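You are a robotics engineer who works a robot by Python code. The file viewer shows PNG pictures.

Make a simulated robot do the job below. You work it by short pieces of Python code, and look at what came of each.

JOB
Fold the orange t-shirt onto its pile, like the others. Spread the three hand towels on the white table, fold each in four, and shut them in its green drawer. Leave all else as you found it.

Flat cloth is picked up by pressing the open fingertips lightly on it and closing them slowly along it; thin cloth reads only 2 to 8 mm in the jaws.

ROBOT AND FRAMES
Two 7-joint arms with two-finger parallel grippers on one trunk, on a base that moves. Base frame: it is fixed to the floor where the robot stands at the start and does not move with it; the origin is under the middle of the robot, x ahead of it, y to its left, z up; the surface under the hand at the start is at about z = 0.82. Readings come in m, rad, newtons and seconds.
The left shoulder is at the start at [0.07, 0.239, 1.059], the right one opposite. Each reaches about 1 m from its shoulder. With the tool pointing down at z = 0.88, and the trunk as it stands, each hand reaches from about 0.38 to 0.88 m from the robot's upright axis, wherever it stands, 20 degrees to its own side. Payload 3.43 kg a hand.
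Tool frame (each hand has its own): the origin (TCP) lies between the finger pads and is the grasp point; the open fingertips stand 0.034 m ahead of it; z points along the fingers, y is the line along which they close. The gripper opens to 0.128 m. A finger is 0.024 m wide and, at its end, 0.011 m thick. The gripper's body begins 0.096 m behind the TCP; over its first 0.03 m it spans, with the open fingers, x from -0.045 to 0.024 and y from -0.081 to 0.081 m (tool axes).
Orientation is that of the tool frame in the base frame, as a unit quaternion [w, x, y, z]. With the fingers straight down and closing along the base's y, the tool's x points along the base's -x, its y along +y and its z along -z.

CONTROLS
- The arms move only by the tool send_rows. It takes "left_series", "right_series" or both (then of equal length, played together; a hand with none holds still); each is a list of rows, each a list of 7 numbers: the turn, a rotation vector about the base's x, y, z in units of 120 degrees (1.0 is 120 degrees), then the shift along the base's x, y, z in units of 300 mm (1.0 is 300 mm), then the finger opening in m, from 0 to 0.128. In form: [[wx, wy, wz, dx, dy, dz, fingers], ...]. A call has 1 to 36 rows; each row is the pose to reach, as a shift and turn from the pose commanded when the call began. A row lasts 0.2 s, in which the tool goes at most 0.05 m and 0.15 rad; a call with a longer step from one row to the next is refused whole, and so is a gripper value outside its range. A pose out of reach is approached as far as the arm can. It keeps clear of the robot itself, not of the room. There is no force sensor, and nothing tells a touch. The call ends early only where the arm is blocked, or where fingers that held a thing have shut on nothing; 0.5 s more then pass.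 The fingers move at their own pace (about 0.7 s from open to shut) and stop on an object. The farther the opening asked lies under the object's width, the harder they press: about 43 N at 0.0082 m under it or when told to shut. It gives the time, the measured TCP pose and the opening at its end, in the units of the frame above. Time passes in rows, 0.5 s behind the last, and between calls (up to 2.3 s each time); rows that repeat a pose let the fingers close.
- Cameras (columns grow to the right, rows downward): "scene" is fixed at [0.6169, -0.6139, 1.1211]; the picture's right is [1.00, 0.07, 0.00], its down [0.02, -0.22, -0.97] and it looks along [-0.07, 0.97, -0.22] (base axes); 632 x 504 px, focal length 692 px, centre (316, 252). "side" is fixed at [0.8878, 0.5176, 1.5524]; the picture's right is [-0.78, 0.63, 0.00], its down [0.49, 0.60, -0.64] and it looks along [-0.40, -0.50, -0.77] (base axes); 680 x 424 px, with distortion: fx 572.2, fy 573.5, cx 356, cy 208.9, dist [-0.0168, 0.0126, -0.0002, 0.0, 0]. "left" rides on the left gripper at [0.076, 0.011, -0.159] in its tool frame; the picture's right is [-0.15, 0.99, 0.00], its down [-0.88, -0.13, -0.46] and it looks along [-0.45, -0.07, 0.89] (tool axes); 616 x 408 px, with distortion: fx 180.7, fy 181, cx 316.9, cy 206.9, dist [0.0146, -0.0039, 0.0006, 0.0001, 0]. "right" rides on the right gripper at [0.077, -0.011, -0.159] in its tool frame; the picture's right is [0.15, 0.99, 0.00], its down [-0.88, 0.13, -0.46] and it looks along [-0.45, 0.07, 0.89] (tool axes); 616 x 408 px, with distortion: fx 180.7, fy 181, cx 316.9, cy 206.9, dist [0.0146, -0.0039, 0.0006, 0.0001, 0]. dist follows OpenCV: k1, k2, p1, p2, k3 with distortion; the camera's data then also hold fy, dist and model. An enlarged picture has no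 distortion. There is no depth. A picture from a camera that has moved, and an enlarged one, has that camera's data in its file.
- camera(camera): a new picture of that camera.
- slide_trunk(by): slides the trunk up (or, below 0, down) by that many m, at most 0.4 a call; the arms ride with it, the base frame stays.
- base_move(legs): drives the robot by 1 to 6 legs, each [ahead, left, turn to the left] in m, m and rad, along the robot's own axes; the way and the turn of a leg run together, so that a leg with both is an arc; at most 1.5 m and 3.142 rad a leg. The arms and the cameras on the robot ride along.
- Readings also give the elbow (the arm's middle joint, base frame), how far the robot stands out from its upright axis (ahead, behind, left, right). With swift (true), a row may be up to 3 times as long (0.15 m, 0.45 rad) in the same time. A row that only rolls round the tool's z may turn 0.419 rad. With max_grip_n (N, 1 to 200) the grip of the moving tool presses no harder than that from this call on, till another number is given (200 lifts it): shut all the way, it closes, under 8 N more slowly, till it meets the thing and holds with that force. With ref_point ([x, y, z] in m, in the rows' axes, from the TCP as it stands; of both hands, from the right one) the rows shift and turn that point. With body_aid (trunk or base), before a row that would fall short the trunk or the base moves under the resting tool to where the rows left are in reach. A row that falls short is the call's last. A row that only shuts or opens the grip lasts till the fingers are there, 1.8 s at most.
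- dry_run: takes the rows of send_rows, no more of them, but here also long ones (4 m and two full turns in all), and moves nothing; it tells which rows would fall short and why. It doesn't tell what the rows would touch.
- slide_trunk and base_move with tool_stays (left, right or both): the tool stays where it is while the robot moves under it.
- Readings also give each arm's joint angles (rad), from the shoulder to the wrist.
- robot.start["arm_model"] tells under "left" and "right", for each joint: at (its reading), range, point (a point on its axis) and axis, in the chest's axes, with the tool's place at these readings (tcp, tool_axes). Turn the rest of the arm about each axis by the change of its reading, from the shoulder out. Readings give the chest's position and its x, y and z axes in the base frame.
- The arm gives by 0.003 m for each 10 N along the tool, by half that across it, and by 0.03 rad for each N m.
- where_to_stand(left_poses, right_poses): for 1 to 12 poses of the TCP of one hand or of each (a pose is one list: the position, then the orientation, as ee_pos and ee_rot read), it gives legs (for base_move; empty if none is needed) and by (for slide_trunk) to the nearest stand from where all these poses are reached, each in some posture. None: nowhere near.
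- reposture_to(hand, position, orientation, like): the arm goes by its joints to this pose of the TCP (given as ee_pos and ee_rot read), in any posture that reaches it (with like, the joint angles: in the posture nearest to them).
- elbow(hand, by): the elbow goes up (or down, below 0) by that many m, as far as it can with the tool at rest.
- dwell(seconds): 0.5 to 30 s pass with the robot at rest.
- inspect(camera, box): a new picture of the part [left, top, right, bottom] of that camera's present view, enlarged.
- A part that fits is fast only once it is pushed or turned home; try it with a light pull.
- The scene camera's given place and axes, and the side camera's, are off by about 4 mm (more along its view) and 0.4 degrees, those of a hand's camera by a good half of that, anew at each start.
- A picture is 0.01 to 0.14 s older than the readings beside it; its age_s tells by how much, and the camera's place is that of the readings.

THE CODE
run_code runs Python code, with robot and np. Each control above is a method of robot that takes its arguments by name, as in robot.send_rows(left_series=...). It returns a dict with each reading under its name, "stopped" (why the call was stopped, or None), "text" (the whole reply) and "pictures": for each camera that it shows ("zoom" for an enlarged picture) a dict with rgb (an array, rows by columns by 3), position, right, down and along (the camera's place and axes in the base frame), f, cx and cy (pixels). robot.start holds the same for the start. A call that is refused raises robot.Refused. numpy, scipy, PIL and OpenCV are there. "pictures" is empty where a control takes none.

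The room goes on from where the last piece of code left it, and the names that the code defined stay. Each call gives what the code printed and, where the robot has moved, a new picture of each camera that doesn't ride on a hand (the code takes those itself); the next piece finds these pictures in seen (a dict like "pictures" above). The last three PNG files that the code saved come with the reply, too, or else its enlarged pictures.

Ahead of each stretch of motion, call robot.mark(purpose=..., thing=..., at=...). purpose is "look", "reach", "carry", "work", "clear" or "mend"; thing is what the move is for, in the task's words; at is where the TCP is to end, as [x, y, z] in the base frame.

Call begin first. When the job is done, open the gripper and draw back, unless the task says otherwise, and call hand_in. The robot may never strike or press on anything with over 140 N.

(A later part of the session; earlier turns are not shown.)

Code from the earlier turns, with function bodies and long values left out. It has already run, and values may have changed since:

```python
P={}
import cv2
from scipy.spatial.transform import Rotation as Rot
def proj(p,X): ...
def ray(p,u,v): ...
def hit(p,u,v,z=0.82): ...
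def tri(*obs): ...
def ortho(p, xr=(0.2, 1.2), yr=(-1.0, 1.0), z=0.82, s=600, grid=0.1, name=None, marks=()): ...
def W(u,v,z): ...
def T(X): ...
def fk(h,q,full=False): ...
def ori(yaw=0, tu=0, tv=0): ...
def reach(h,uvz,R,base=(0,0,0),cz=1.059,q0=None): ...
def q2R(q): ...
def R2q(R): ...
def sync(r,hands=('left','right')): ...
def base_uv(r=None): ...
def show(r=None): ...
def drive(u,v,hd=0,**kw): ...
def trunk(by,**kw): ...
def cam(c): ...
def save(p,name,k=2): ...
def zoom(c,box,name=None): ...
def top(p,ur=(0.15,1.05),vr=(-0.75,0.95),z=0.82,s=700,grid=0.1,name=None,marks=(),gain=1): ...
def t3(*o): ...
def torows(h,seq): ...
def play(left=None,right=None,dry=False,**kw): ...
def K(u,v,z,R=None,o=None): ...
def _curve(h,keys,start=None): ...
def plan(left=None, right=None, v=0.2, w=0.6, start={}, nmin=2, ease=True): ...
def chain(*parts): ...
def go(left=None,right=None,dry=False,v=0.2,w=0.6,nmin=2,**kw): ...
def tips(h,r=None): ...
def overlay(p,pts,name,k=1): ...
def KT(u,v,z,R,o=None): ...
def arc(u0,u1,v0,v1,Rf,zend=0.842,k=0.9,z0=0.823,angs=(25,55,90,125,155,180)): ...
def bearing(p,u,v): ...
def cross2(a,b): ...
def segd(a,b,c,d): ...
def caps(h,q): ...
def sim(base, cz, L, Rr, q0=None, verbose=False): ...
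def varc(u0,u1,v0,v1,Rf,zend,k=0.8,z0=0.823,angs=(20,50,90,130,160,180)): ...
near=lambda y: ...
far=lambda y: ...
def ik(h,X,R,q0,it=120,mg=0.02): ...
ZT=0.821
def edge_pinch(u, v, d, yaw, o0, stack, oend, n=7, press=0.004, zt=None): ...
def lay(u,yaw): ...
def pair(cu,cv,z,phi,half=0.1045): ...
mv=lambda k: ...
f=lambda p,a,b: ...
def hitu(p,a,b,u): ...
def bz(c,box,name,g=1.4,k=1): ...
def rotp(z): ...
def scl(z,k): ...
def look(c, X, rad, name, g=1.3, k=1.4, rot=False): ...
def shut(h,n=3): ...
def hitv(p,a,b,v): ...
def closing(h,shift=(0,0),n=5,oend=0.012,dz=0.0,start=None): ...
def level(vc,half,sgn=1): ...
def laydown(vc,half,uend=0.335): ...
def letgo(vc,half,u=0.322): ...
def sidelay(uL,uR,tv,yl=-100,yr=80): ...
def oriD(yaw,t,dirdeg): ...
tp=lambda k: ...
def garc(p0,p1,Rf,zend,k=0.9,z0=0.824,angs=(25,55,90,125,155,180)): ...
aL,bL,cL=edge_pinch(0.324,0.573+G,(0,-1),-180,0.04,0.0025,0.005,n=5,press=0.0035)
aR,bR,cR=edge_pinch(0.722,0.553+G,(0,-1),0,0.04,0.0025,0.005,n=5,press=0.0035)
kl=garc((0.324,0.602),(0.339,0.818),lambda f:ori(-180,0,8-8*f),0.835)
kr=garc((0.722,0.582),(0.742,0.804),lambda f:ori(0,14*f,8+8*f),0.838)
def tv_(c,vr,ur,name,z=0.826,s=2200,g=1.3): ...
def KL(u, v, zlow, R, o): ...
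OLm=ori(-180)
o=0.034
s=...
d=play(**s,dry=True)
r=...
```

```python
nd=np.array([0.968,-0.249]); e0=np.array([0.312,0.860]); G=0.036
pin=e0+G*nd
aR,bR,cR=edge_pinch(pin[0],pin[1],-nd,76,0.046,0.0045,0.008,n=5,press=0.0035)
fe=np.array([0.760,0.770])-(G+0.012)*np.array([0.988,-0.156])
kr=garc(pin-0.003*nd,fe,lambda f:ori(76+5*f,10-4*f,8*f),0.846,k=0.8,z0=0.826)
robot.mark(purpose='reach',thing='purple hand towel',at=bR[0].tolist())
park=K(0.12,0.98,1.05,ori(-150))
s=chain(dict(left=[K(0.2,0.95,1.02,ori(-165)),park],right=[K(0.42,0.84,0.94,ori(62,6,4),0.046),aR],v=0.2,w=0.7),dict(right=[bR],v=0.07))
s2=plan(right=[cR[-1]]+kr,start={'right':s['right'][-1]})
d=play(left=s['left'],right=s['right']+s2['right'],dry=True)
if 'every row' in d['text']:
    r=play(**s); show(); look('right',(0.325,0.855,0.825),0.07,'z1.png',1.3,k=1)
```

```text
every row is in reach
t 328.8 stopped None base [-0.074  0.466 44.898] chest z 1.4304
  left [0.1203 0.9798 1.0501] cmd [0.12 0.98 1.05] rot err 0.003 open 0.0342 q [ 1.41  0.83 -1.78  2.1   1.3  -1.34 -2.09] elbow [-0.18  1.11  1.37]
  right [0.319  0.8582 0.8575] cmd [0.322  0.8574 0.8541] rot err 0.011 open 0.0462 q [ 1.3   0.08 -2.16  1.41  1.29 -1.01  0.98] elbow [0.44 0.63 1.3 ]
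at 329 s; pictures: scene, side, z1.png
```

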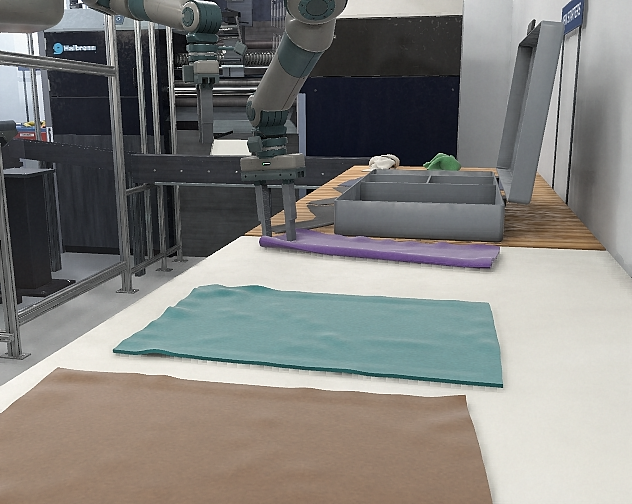

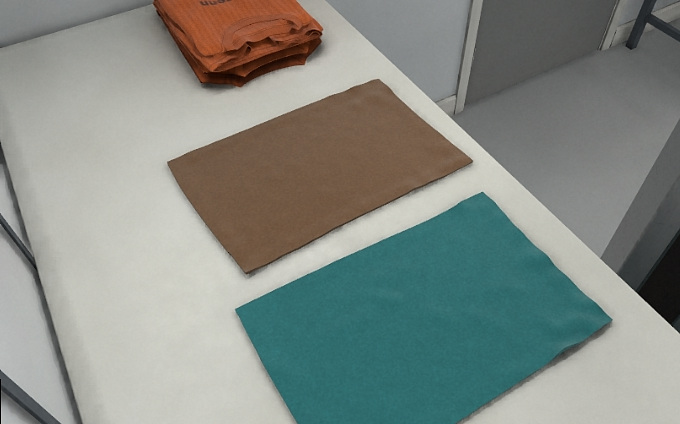

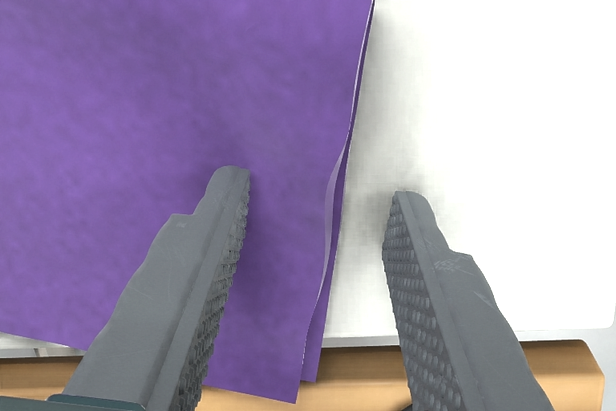

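```python
r=play(right=cR[:-1]); show(); look('right',(0.335,0.855,0.83),0.06,'z1.png',1.3,k=0.9)
if r['right_opening']>0.005:
    robot.mark(purpose='work',thing='purple hand towel',at=kr[-1][0].tolist())
    r=go(right=kr,v=0.16); show()
    tv_('right',(0.64,0.94),(0.48,0.82),'o2.png',s=1600,z=0.83); bz('scene',[330,205,530,285],'z2.png',1.2,1.3)
```

```text
t 334.8 stopped None base [-0.074  0.466 44.898] chest z 1.4312
  left [0.1205 0.9802 1.0501] cmd [0.12 0.98 1.05] rot err 0.003 open 0.0342 q [ 1.4   0.83 -1.78  2.1   1.3  -1.34 -2.09] elbow [-0.18  1.11  1.37]
  right [0.3321 0.8557 0.8581] cmd [0.3357 0.8539 0.8546] rot err 0.006 open 0.0072 q [ 1.3   0.04 -2.18  1.39  1.21 -1.12  1.05] elbow [0.43 0.65 1.3 ]
t 338.9 stopped None base [-0.074  0.466 44.898] chest z 1.4306
  left [0.1212 0.9795 1.0504] cmd [0.12 0.98 1.05] rot err 0.003 open 0.0342 q [ 1.41  0.83 -1.78  2.1   1.3  -1.34 -2.09] elbow [-0.18  1.11  1.37]
  right [0.7075 0.7731 0.8809] cmd [0.709  0.7728 0.8795] rot err 0.006 open 0.0066 q [ 1.26  0.48 -1.96  0.83  1.67 -0.82 -0.23] elbow [0.53 0.49 1.3 ]
at 339 s; pictures: scene, side, z1.png, o2.png, z2.png
```

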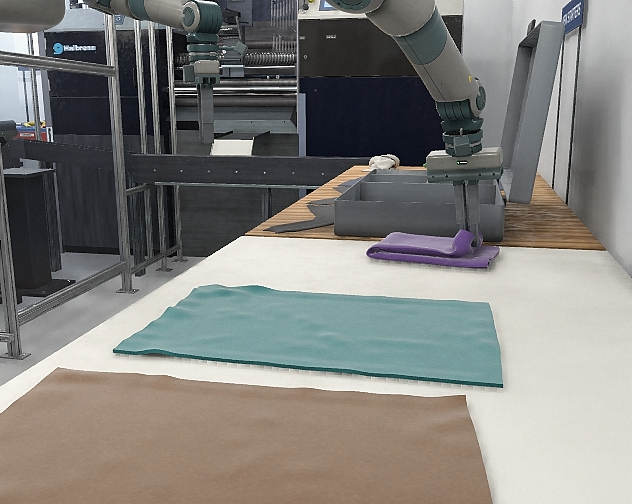

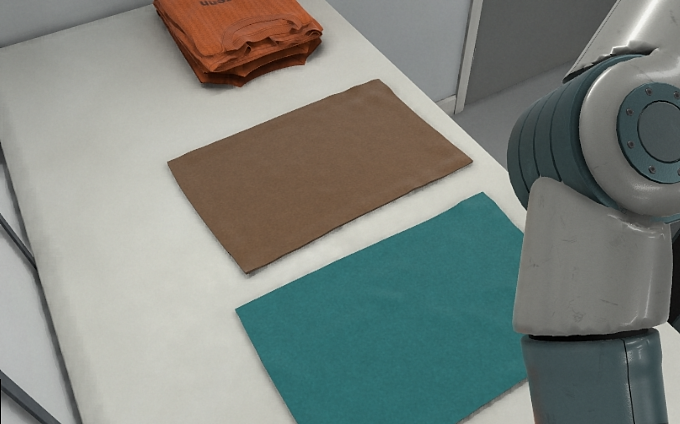

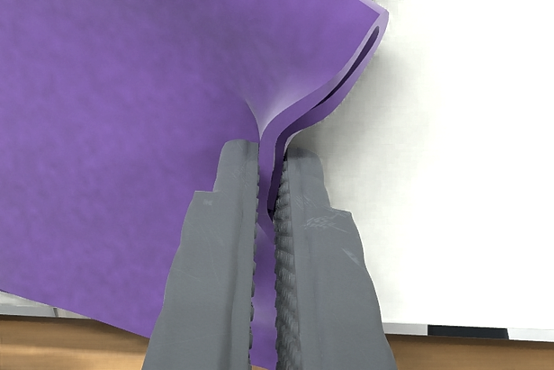

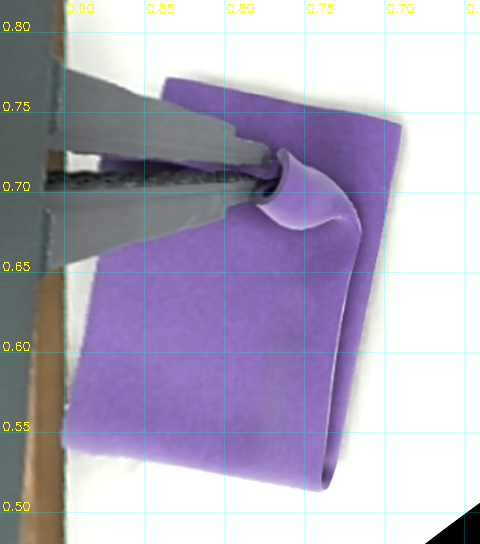

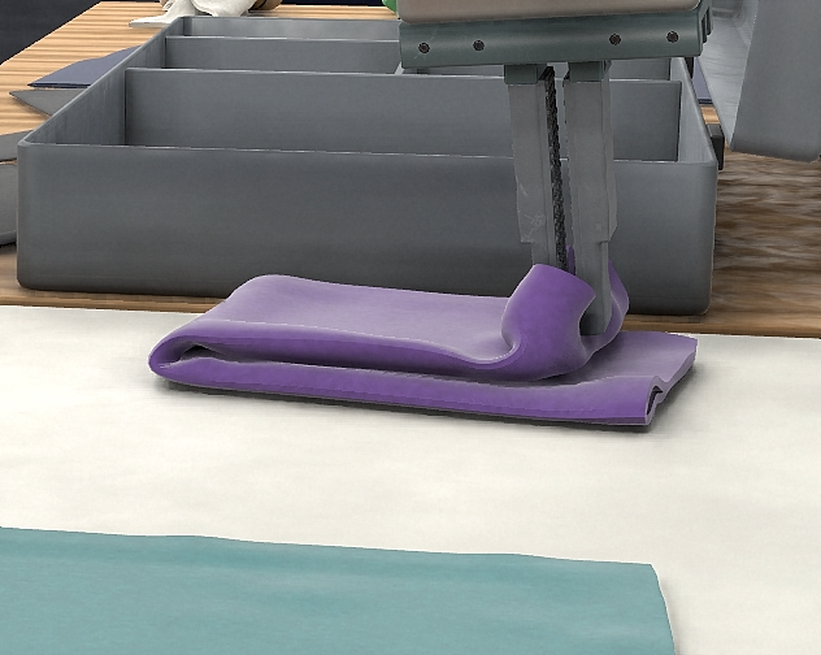

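```python
o=0.03
s=chain(dict(right=[KT(0.727,0.772,0.846,ori(81,7,8))],v=0.06),dict(right=[KL(0.729,0.772,0.843,ori(81,7,8),o)],nmin=2,ease=False),
        dict(right=[KL(0.755,0.768,0.843,ori(81,13,9),o),KL(0.785,0.763,0.845,ori(81,20,11),o),KL(0.76,0.75,0.93,ori(81,16,8),o)],v=0.1))
d=play(**s,dry=True)
if 'every row' in d['text']:
    r=play(**s); show()
    tv_('right',(0.64,0.94),(0.48,0.82),'o2.png',s=1600,z=0.834); bz('scene',[330,205,530,285],'z2.png',1.2,1.3)
```

```text
every row is in reach
t 342.9 stopped None base [-0.074  0.466 44.898] chest z 1.4307
  left [0.1215 0.9794 1.0503] cmd [0.12 0.98 1.05] rot err 0.003 open 0.0342 q [ 1.41  0.83 -1.78  2.1   1.3  -1.34 -2.09] elbow [-0.18  1.11  1.37]
  right [0.7495 0.7453 0.9713] cmd [0.7507 0.7453 0.971 ] rot err 0.005 open 0.0294 q [ 1.47  0.62 -2.1   1.14  1.44 -0.8   0.06] elbow [0.56 0.44 1.38]
at 343 s; pictures: scene, side, o2.png, z2.png
```

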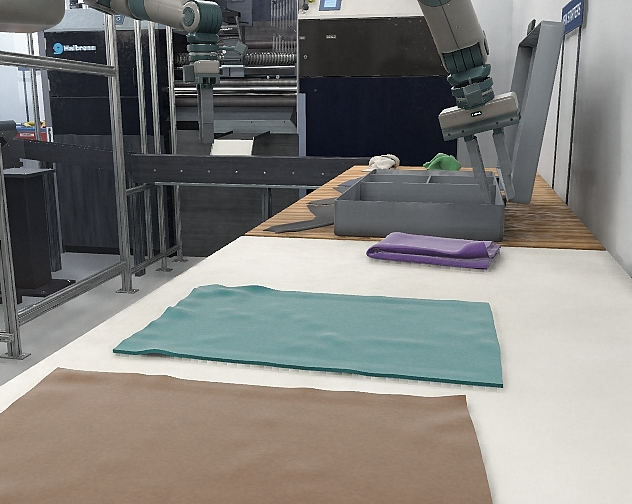

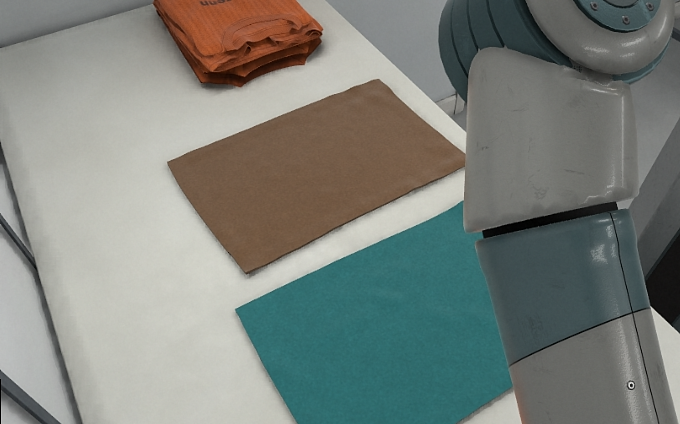

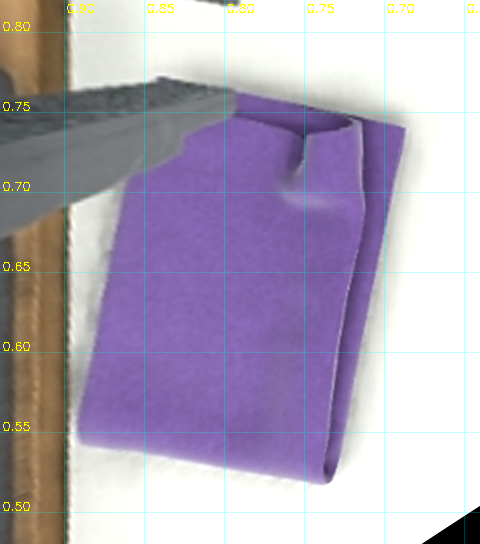

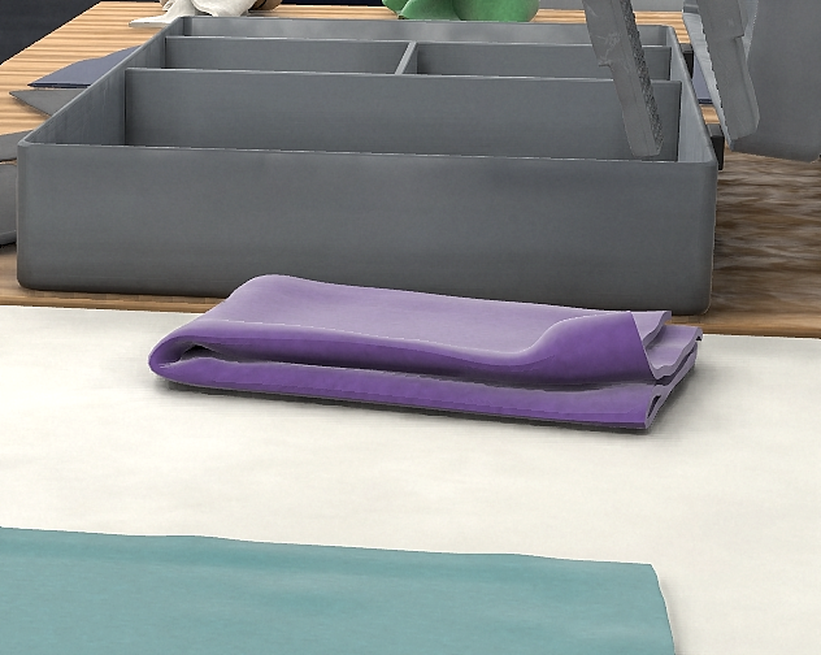

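```python
robot.mark(purpose='reach',thing='teal hand towel',at=W(0.72,0.2,0.856).tolist())
def corners(c,z,ur,vr,col):
    p=P[c]; s=1000; im=top(p,ur=ur,vr=vr,z=z,s=s,grid=0).astype(int); r,g,b=im[...,0],im[...,1],im[...,2]
    m={'teal':(g-r>25),'brown':(r-b>18)&(r-g<55),'purple':(b-g>18)}[col].astype('uint8')
    m=cv2.morphologyEx(m,cv2.MORPH_OPEN,np.ones((3,3),'uint8'))
    cs=max(cv2.findContours(m,cv2.RETR_EXTERNAL,cv2.CHAIN_APPROX_NONE)[0],key=cv2.contourArea)[:,0]
    uv=np.stack([ur[1]-cs[:,1]/s,vr[1]-cs[:,0]/s],1)
    return {n:uv[np.argmax(uv@np.array(d))].round(3) for n,d in dict(nr=(-1,-1),fr=(1,-1),nl=(-1,1),fl=(1,1)).items()}
r=drive(-0.078,0.095,45); show()
cam('scene'); cam('side'); cam('right')
print('scene',corners('scene',0.82,(0.23,0.8),(0.16,0.54),'teal'))
top(P['right'],name='o2.png',vr=(0.1,0.6),ur=(0.2,0.85),s=900,z=0.824,gain=1.2)
```

```text
t 346.1 stopped None base [-0.066  0.094 45.357] chest z 1.4307
  left [0.1194 0.6085 1.05  ] cmd [0.1194 0.6085 1.05  ] rot err 0.000 open 0.0342 q [ 1.41  0.83 -1.78  2.1   1.3  -1.34 -2.09] elbow [-0.18  0.74  1.37]
  right [0.7482 0.376  0.9706] cmd [0.7482 0.376  0.9706] rot err 0.000 open 0.0294 q [ 1.46  0.62 -2.1   1.13  1.44 -0.8   0.05] elbow [0.56 0.08 1.38]
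scene {'nr': array([0.296, 0.191]), 'fr': array([0.745, 0.181]), 'nl': array([0.305, 0.487]), 'fl': array([0.738, 0.48 ])}
at 346 s; pictures: scene, side, o2.png
```

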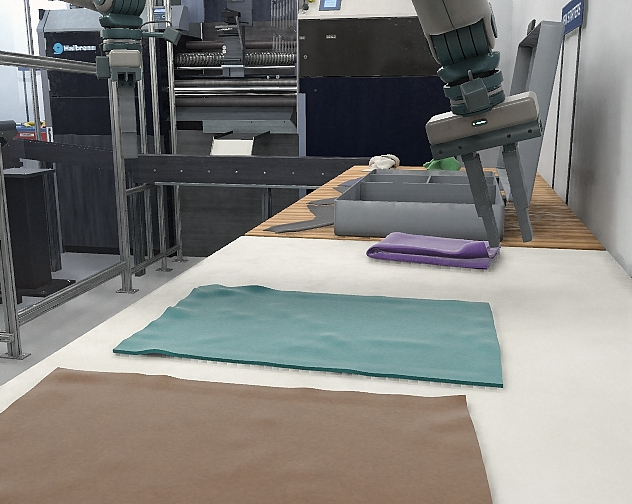

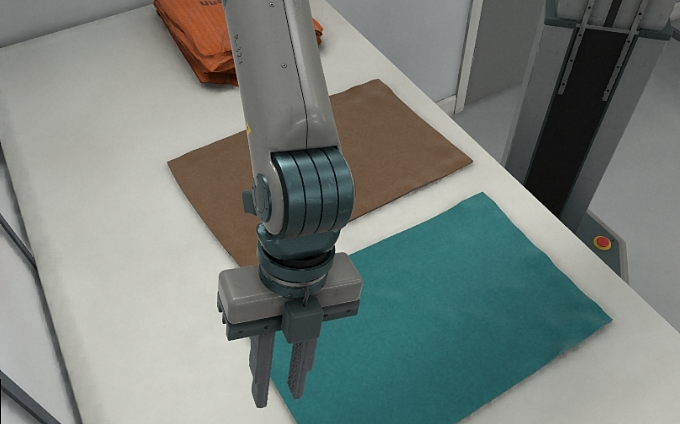

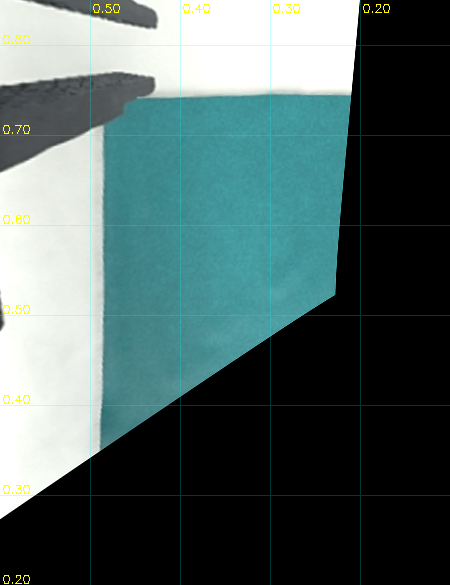

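```python
G=0.032
def fold1(nr,fr,nl,fl):
    global aL,bL,cL,aR,bR,cR,kl,kr
    aL,bL,cL=edge_pinch(nr[0]+0.025,nr[1]+G,(0,-1),-180,0.04,0.0025,0.005,n=5,press=0.0035)
    aR,bR,cR=edge_pinch(fr[0]-0.025,fr[1]+G,(0,-1),0,0.04,0.0025,0.005,n=5,press=0.0035)
    kl=garc((nr[0]+0.025,nr[1]+G-0.003),(nl[0]+0.025,nl[1]-0.038),lambda f:ori(-180,0,8-26*f),0.838)
    kr=garc((fr[0]-0.025,fr[1]+G-0.003),(fl[0]-0.025,fl[1]-0.038),lambda f:ori(0,14*f,8-8*f),0.840)
fold1((0.292,0.195),(0.744,0.187),(0.289,0.484),(0.74,0.484))
s=chain(dict(left=[K(0.29,0.28,0.95,ori(-175,0,2),0.04),aL],right=[K(0.725,0.23,0.925,ori(15,3,3),0.04),aR],v=0.2,w=0.7),dict(left=[bL],right=[bR],v=0.07))
s2=plan(left=[cL[-1]]+kl,right=[cR[-1]]+kr,start={h:s[h][-1] for h in s})
d=play(left=s['left']+s2['left'],right=s['right']+s2['right'],dry=True)
if 'every row' in d['text']:
    r=play(**s); show()
    look('left',(0.317,0.205,0.825),0.05,'z1.png',1.3,k=0.7); look('right',(0.719,0.2,0.825),0.05,'z2.png',1.3,k=0.7)
```

```text
every row is in reach
t 350.0 stopped None base [-0.066  0.094 45.357] chest z 1.4309
  left [0.317  0.2039 0.856 ] cmd [0.317  0.2054 0.853 ] rot err 0.008 open 0.0403 q [ 1.02 -0.25 -2.    1.44  1.02 -1.32 -2.03] elbow [0.15 0.46 1.21]
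  right [0.7193 0.1964 0.8559] cmd [0.719  0.1974 0.853 ] rot err 0.007 open 0.0386 q [ 1.24  0.82 -2.04  1.09  1.73 -0.79  1.05] elbow [ 0.56 -0.02  1.32]
at 350 s; pictures: scene, side, z1.png, z2.png
```

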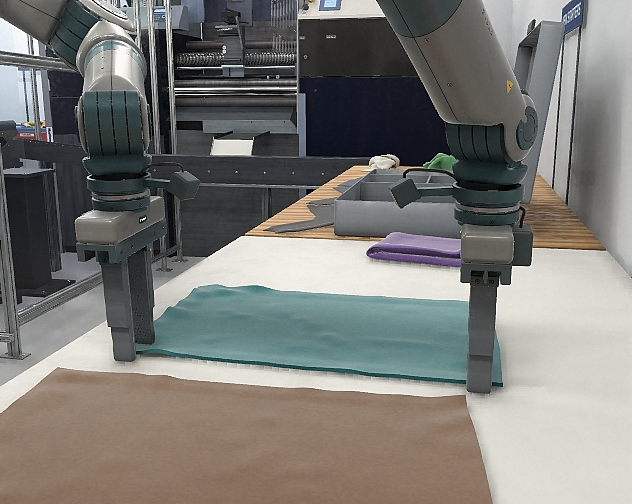

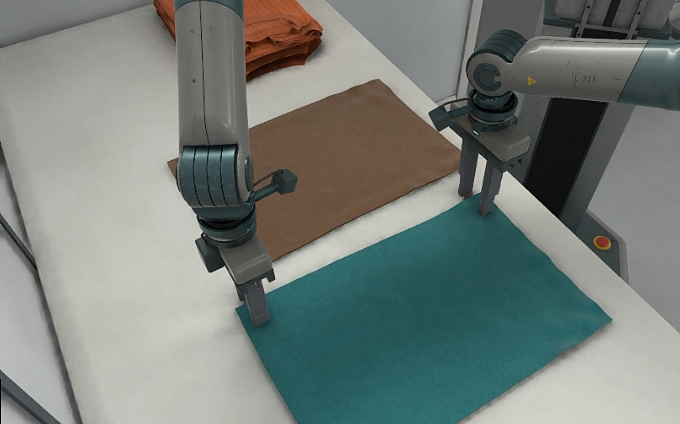

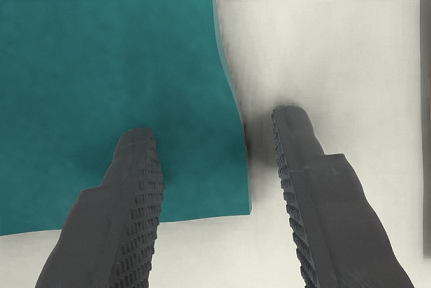

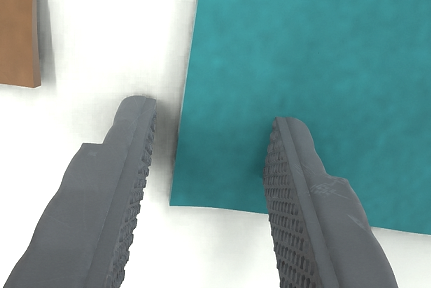

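```python
r=play(left=cL[:-1],right=cR[:-1]); show()
if min(r['left_opening'],r['right_opening'])>0.0015:
    robot.mark(purpose='work',thing='teal hand towel',at=kl[-1][0].tolist())
    r=go(left=kl,right=kr,v=0.15); show()
    tv_('left',(0.29,0.55),(0.25,0.48),'o1.png',s=1800); tv_('right',(0.29,0.55),(0.56,0.79),'o2.png',s=1800)
```

```text
t 352.3 stopped None base [-0.066  0.094 45.357] chest z 1.4307
  left [0.3178 0.217  0.8564] cmd [0.317  0.2192 0.8538] rot err 0.004 open 0.0042 q [ 1.02 -0.28 -2.01  1.43  0.99 -1.41 -2.  ] elbow [0.15 0.45 1.21]
  right [0.7193 0.2097 0.8562] cmd [0.719  0.2112 0.8538] rot err 0.009 open 0.0043 q [ 1.21  0.85 -1.98  1.11  1.76 -0.72  1.  ] elbow [ 0.56 -0.04  1.31]
t 356.4 stopped None base [-0.066  0.094 45.357] chest z 1.4304
  left [0.3133 0.4559 0.8707] cmd [0.314  0.4565 0.8703] rot err 0.006 open 0.0042 q [ 1.06  0.26 -1.71  1.37  1.43 -1.11 -2.83] elbow [0.01 0.63 1.22]
  right [0.7073 0.4455 0.8738] cmd [0.7068 0.446  0.873 ] rot err 0.001 open 0.0042 q [ 1.23  0.26 -2.    0.56  1.57 -0.92  1.25] elbow [0.48 0.2  1.28]
at 356 s; pictures: scene, side, o1.png, o2.png
```

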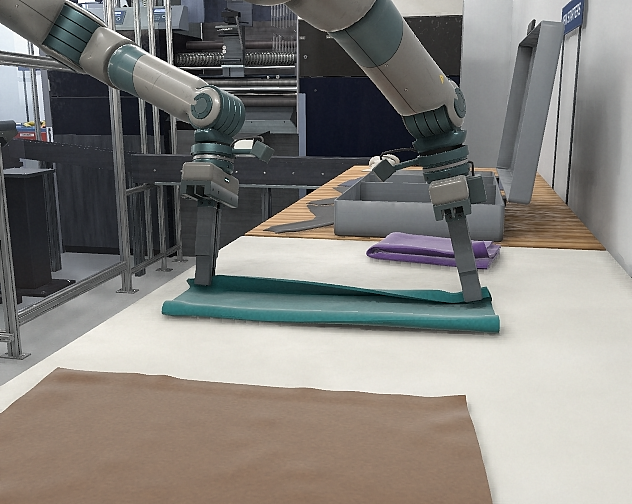

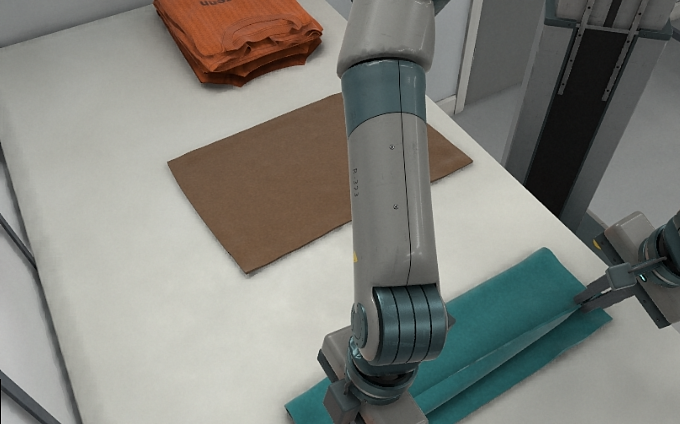

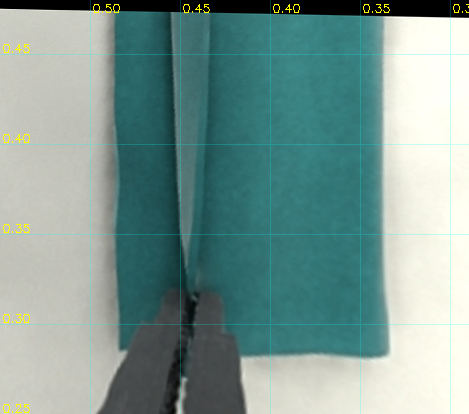

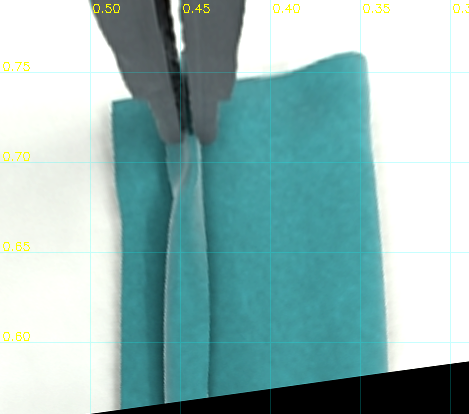

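```python
def release1(nl,fl):
    o=0.028; uL=nl[0]+0.025; uR=fl[0]-0.025; vL=nl[1]-0.038; vR=fl[1]-0.038
    return chain(dict(left=[KL(uL,vL,0.8345,ori(-180,0,-14),o)],right=[KL(uR,vR,0.8345,ori(0,14,0),o)],nmin=2,ease=False),
        dict(left=[KL(uL,vL+0.042,0.836,ori(-178,0,-6),o),KL(uL,vL+0.06,0.875,ori(-175),o),KL(uL-0.02,vL+0.05,0.94,ori(-170),o)],
             right=[KL(uR,vR+0.042,0.8355,ori(0,16,7),o),KL(uR,vR+0.052,0.875,ori(3,16,8),o),KL(uR-0.03,vR+0.0,0.94,ori(15,12,4),o)],v=0.11))
s=release1((0.289,0.484),(0.74,0.484)); d=play(**s,dry=True)
if 'every row' in d['text']:
    r=play(**s); show()
    tv_('left',(0.28,0.56),(0.25,0.55),'o1.png',s=1500,z=0.828); tv_('right',(0.28,0.56),(0.5,0.8),'o2.png',s=1500,z=0.828); bz('scene',[140,250,520,360],'z1.png',1.1,1.3)
```

```text
every row is in reach
t 360.1 stopped None base [-0.066  0.094 45.357] chest z 1.4306
  left [0.2928 0.4957 0.9744] cmd [0.294 0.496 0.974] rot err 0.005 open 0.0285 q [ 1.27  0.32 -1.76  1.71  1.23 -1.33 -2.3 ] elbow [0.01 0.67 1.3 ]
  right [0.6779 0.4425 0.976 ] cmd [0.6779 0.4436 0.9761] rot err 0.006 open 0.0285 q [ 1.48  0.46 -2.1   1.1   1.52 -0.93  1.28] elbow [0.54 0.14 1.38]
at 360 s; pictures: scene, side, o1.png, o2.png, z1.png
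```

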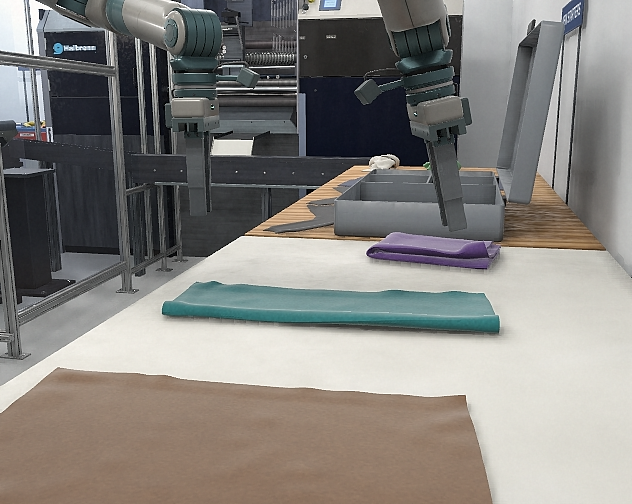

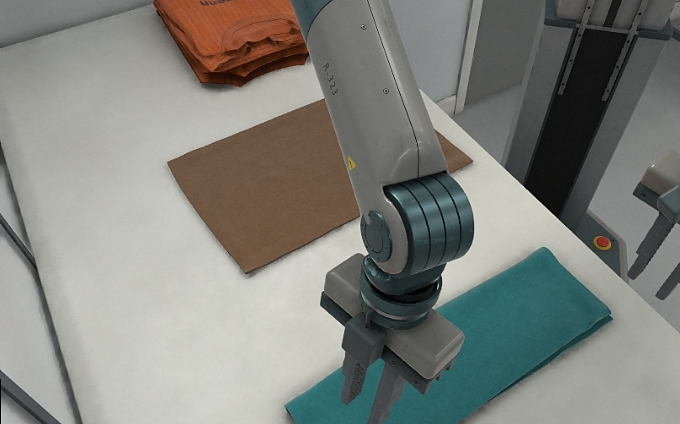

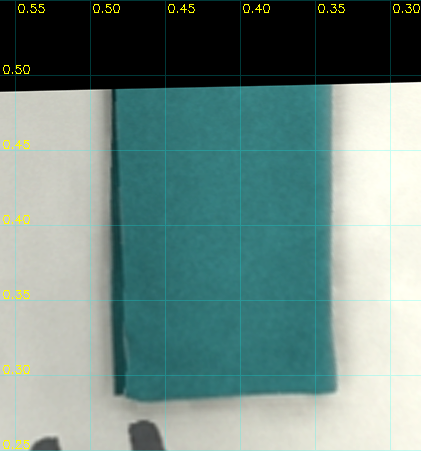

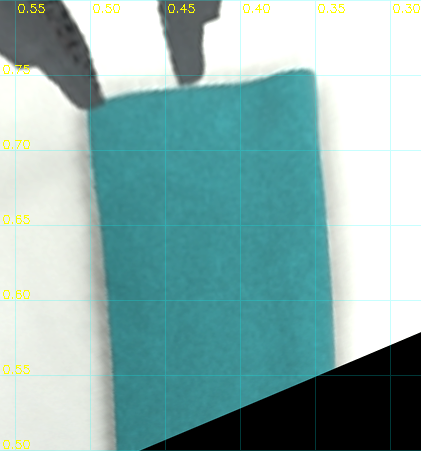

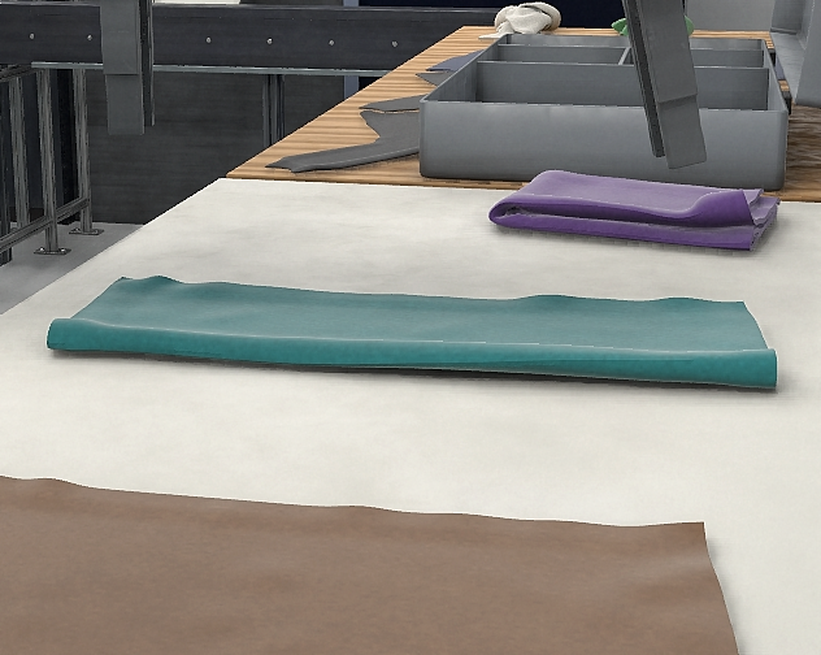

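```python
def edge_pinch(u,v,d,yaw,o0,stack,oend,n=7,press=0.004,zt=None,thmax=13,side=0):
    # (u,v): inner finger; d: from it to the outer finger; side: lean (deg) about the closing line, to the left of d
    d=np.array(d,float); d/=np.linalg.norm(d); zt=ZT if zt is None else zt
    def pose(o,lift=0):
        th=np.arcsin(min(stack/(o+0.011),np.sin(np.radians(thmax))))
        R=ori(yaw,-np.degrees(th)*d[0],-np.degrees(th)*d[1])
        a=W(d[0]*np.cos(th),d[1]*np.cos(th),-np.sin(th)); R=Rot.from_rotvec(a*np.radians(side)).as_matrix()@R
        return W(u,v,zt+(o+0.011)*np.sin(th)+0.012*abs(np.sin(np.radians(side)))-press+lift)+a*o/2-R[:,2]*0.034,R
    rows=[]
    for i in range(1,n+2):
        oa=o0+(oend-o0)*min(1,i/n); oc=o0+(oend-o0)*(i-1)/n
        p,R=pose(oa); rows.append((p,R,oc if i<n+1 else 0.0))
    p,R,_=rows[-1]; rows[-1]=(p+W(0,0,0.0006),R,0.0); rows.append((p+W(0,0,0.0015),R,0.0))
    return (*pose(o0,0.025),o0),(*pose(o0),o0),rows
G=0.036
nd=np.array([-0.992,-0.125]); e0=np.array([0.742,0.424]); pin=e0+G*nd
aR,bR,cR=edge_pinch(pin[0],pin[1],-nd,97,0.046,0.0045,0.008,n=5,press=0.0035,thmax=10,side=4)
kr=garc(pin-0.003*nd,(0.287+G+0.002,0.41),lambda f:ori(97-7*f,-10+55*f,4-4*f),0.848,k=0.8,z0=0.826)
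robot.mark(purpose='reach',thing='teal hand towel',at=bR[0].tolist())
r=trunk(-0.19,tool_stays='both'); show()
park=K(0.10,0.66,1.03,ori(-150))
s=chain(dict(left=[park],right=[aR],v=0.2,w=0.7),dict(right=[bR],v=0.07))
s2=plan(right=[cR[-1]]+kr,start={'right':s['right'][-1]})
d=play(left=s['left'],right=s['right']+s2['right'],dry=True)
if 'every row' in d['text']:
    r=play(**s); show(); look('right',(0.73,0.424,0.825),0.07,'z1.png',1.2,k=0.8)
```

```text
t 363.4 stopped None base [-0.066  0.094 45.357] chest z 1.2389
  left [0.293  0.4956 0.9759] cmd [0.293  0.4956 0.9759] rot err 0.000 open 0.0285 q [ 1.55  0.36 -1.61  1.87  1.53 -1.53 -2.24] elbow [0.01 0.69 1.23]
  right [0.6776 0.4426 0.9775] cmd [0.6776 0.4426 0.9775] rot err 0.000 open 0.0285 q [ 1.78  0.55 -2.06  1.3   1.64 -1.17  1.27] elbow [0.55 0.1  1.3 ]
every row is in reach
t 367.5 stopped None base [-0.066  0.094 45.357] chest z 1.2408
  left [0.0999 0.6601 1.0287] cmd [0.1  0.66 1.03] rot err 0.004 open 0.0285 q [ 1.62  0.95 -1.56  2.09  1.62 -1.6  -2.26] elbow [-0.23  0.74  1.26]
  right [0.7325 0.4214 0.8576] cmd [0.732  0.4203 0.8548] rot err 0.008 open 0.0454 q [ 1.43  0.42 -1.79  0.57  1.85 -1.32 -0.78] elbow [0.53 0.16 1.18]
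at 368 s; pictures: scene, side, z1.png
```

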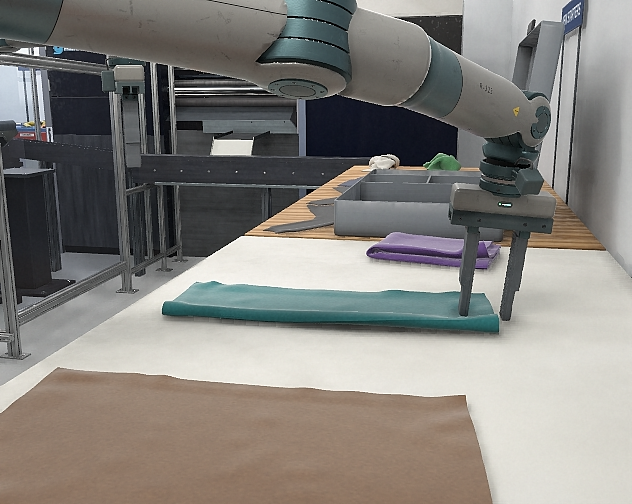

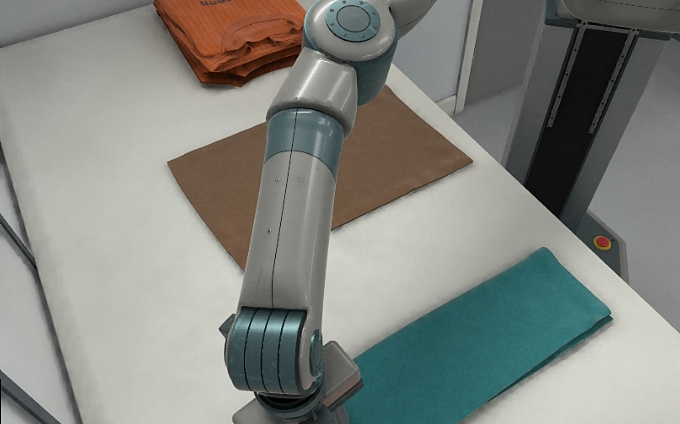

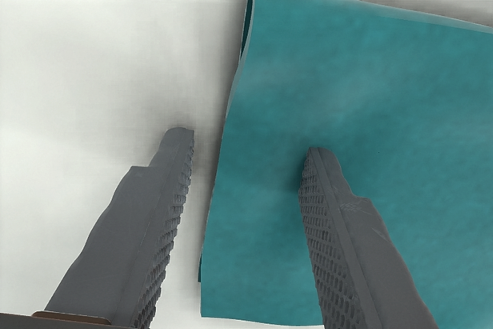

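```python
r=play(right=cR[:-1]); show(); look('right',(0.71,0.42,0.83),0.06,'z1.png',1.2,k=0.7)
if r['right_opening']>0.005:
    robot.mark(purpose='work',thing='teal hand towel',at=kr[-1][0].tolist())
    r=go(right=kr,v=0.16); show()
    top(cam('side'),name='o2.png',vr=(0.28,0.56),ur=(0.23,0.57),s=1400,z=0.832,gain=1.3,grid=0.05); bz('scene',[140,240,380,350],'z2.png',1.1,1.2)
```

```text
t 369.2 stopped None base [-0.066  0.094 45.357] chest z 1.2408
  left [0.0999 0.66   1.0287] cmd [0.1  0.66 1.03] rot err 0.003 open 0.0285 q [ 1.62  0.95 -1.56  2.09  1.62 -1.6  -2.26] elbow [-0.23  0.74  1.26]
  right [0.7177 0.4203 0.8583] cmd [0.7163 0.4184 0.8549] rot err 0.003 open 0.0082 q [ 1.41  0.38 -1.76  0.48  1.89 -1.4  -0.84] elbow [0.53 0.17 1.17]
t 374.3 stopped None base [-0.066  0.094 45.357] chest z 1.2414
  left [0.0998 0.6611 1.0279] cmd [0.1  0.66 1.03] rot err 0.004 open 0.0285 q [ 1.62  0.95 -1.56  2.09  1.62 -1.6  -2.26] elbow [-0.23  0.74  1.26]
  right [0.3014 0.4105 0.8708] cmd [0.301 0.41  0.872] rot err 0.008 open 0.0075 q [ 1.63 -0.12 -2.24  2.    1.2  -1.71  1.44] elbow [0.39 0.33 1.25]
at 374 s; pictures: scene, side, z1.png, o2.png, z2.png
```

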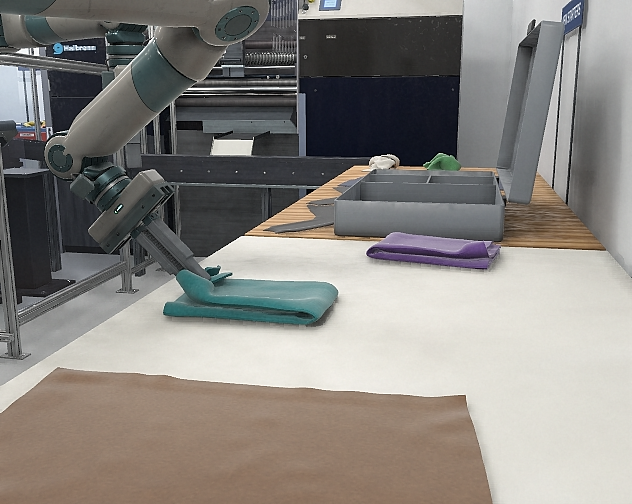

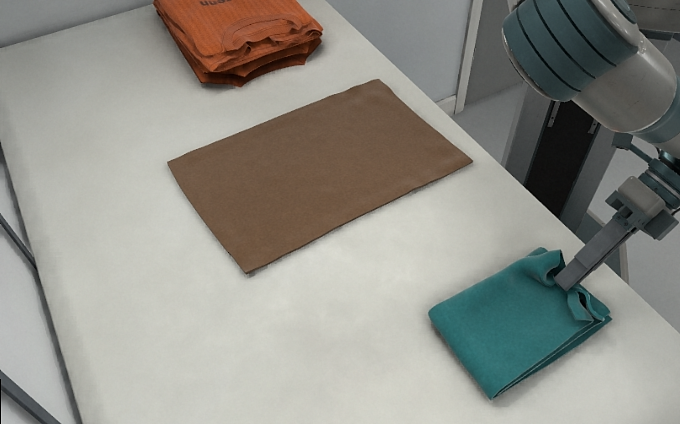

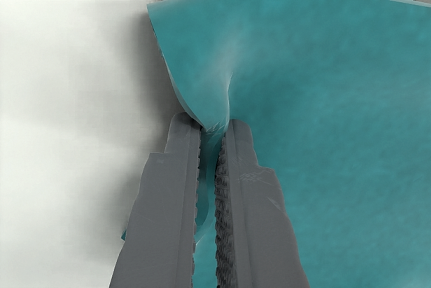

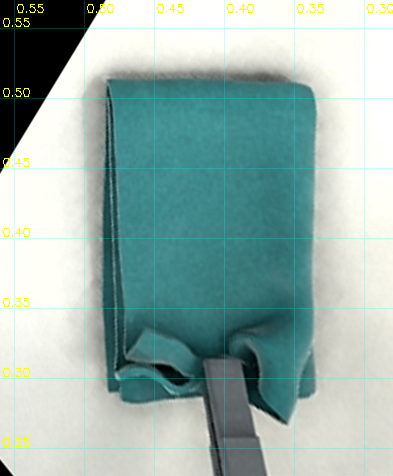

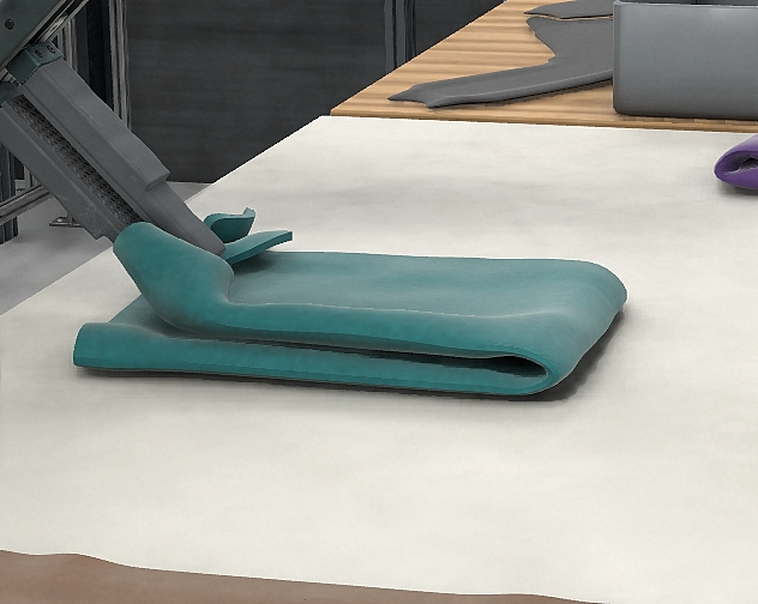

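```python
o=0.03
s=chain(dict(right=[KT(0.313,0.411,0.849,ori(90,40))],v=0.06),dict(right=[KL(0.315,0.411,0.840,ori(90,28),o)],nmin=3,ease=False),
        dict(right=[KL(0.305,0.413,0.842,ori(90,10),o),KL(0.262,0.415,0.843,ori(90,0),o),KL(0.25,0.41,0.93,ori(90,0),o)],v=0.1))
d=play(**s,dry=True)
if 'every row' in d['text']:
    r=play(**s); show()
    top(cam('side'),name='o2.png',vr=(0.28,0.56),ur=(0.23,0.57),s=1400,z=0.832,gain=1.3,grid=0.05); bz('scene',[140,240,380,350],'z2.png',1.1,1.2)
```

```text
every row is in reach
t 378.1 stopped None base [-0.066  0.094 45.357] chest z 1.2383
  left [0.0997 0.6611 1.0279] cmd [0.1  0.66 1.03] rot err 0.003 open 0.0285 q [ 1.62  0.95 -1.56  2.09  1.62 -1.6  -2.26] elbow [-0.23  0.74  1.25]
  right [0.2507 0.4104 0.9636] cmd [0.25  0.41  0.964] rot err 0.005 open 0.0298 q [ 1.73  0.29 -1.86  2.11  1.58 -1.29  1.01] elbow [0.51 0.21 1.3 ]
at 378 s; pictures: scene, side, o2.png, z2.png
```

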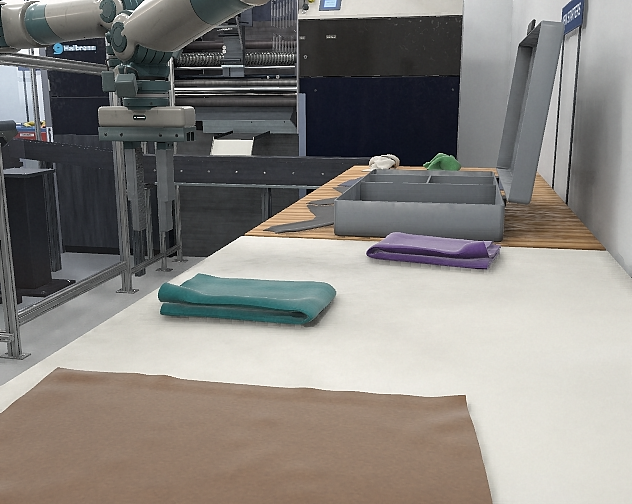

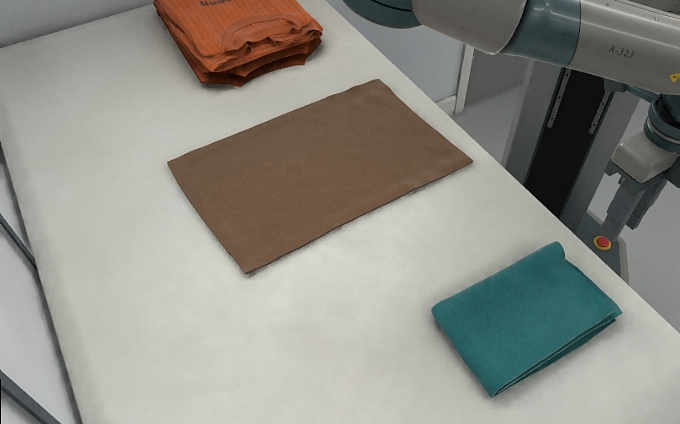

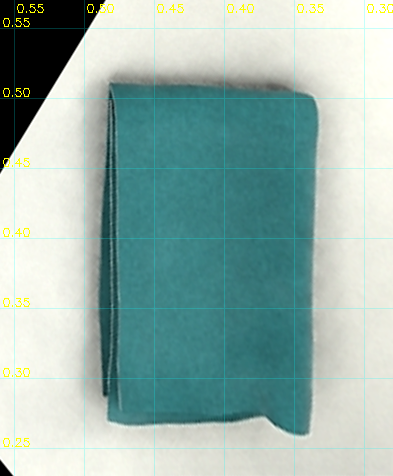

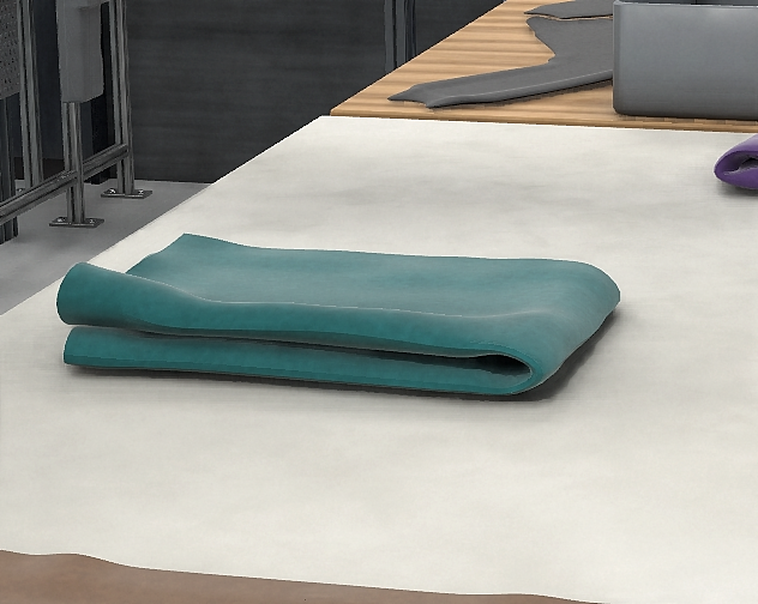

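```python
robot.mark(purpose='reach',thing='brown hand towel',at=W(0.285,0.115,0.856).tolist())
cam('side'); cs=corners('side',0.824,(0.23,0.8),(-0.22,0.2),'brown'); print(cs)
r=drive(-0.095,0.232,-45); show()
top(cam('left'),name='o1.png',vr=(-0.25,0.25),ur=(0.2,0.8),s=900,z=0.824,gain=1.2); top(cam('right'),name='o2.png',vr=(-0.25,0.25),ur=(0.2,0.8),s=900,z=0.824,gain=1.2)
```

```text
{'nr': array([ 0.274, -0.158]), 'fr': array([ 0.723, -0.154]), 'nl': array([0.259, 0.129]), 'fl': array([0.701, 0.138])}
t 382.1 stopped None base [ -0.098   0.233 -44.368] chest z 1.2383
  left [0.4656 0.068  1.0284] cmd [0.4656 0.068  1.0284] rot err 0.000 open 0.0285 q [ 1.63  0.95 -1.56  2.09  1.62 -1.6  -2.26] elbow [0.54 0.4  1.25]
  right [ 0.2161 -0.0847  0.9632] cmd [ 0.2161 -0.0847  0.9632] rot err 0.000 open 0.0298 q [ 1.73  0.29 -1.86  2.11  1.58 -1.29  1.01] elbow [ 0.02 -0.34  1.3 ]
at 382 s; pictures: scene, side, o1.png, o2.png
```

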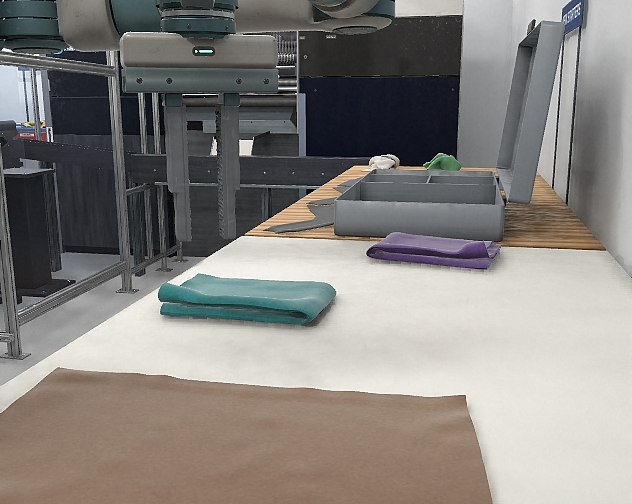

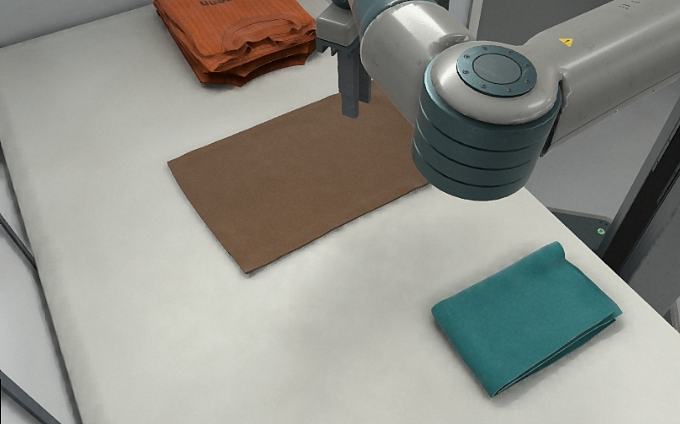

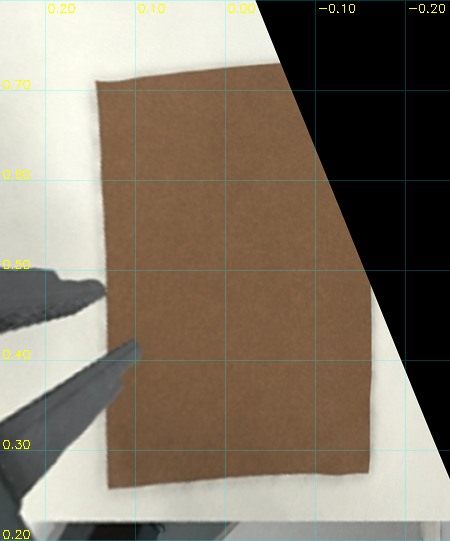

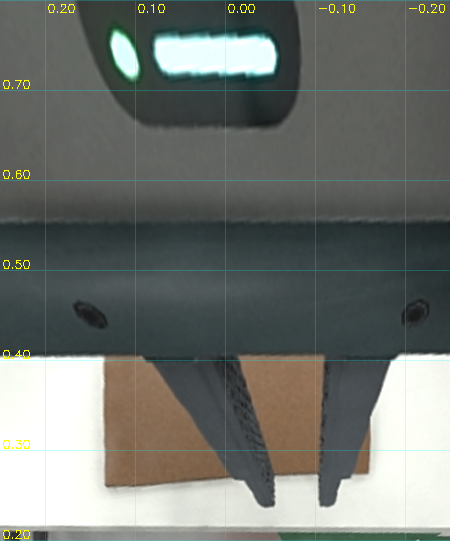

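```python
G=0.032; nl=(0.259,0.130); fl=(0.707,0.140); nr=(0.275,-0.159); fr=(0.728,-0.154)
aR,bR,cR=edge_pinch(nl[0]+0.026,nl[1]-G,(0,1),0,0.04,0.0025,0.005,n=5,press=0.0035)
aL,bL,cL=edge_pinch(fl[0]-0.025,fl[1]-G,(0,1),-180,0.04,0.0025,0.005,n=5,press=0.0035)
kr=garc((nl[0]+0.026,nl[1]-G+0.003),(nr[0]+0.026,nr[1]+0.038),lambda f:ori(0,0,-8+26*f),0.838)
kl=garc((fl[0]-0.025,fl[1]-G+0.003),(fr[0]-0.025,fr[1]+0.038),lambda f:ori(-180,8*f,-8+14*f),0.840)
s=chain(dict(left=[K(0.65,0.115,0.93,ori(-190,0,-2),0.04),aL],right=[K(0.275,0.08,0.92,ori(0,0,-2),0.04),aR],v=0.2,w=0.7),dict(left=[bL],right=[bR],v=0.07))
s2=plan(left=[cL[-1]]+kl,right=[cR[-1]]+kr,start={h:s[h][-1] for h in s})
d=play(left=s['left']+s2['left'],right=s['right']+s2['right'],dry=True)
if 'every row' in d['text']:
    r=play(**s); show()
    look('right',(0.285,0.12,0.825),0.05,'z1.png',1.3,k=0.7); look('left',(0.682,0.13,0.825),0.05,'z2.png',1.3,k=0.7)
```

```text
every row is in reach
t 384.9 stopped None base [ -0.098   0.232 -44.311] chest z 1.2379
  left [0.6826 0.1305 0.8562] cmd [0.682  0.1296 0.853 ] rot err 0.007 open 0.0384 q [ 1.36  1.03 -1.64  1.46  1.5  -1.26 -1.92] elbow [0.54 0.44 1.18]
  right [0.2854 0.1206 0.8559] cmd [0.285  0.1196 0.853 ] rot err 0.002 open 0.0389 q [ 1.54 -0.28 -1.95  1.8   1.44 -1.26  1.33] elbow [ 0.17 -0.16  1.22]
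at 385 s; pictures: scene, side, z1.png, z2.png
```

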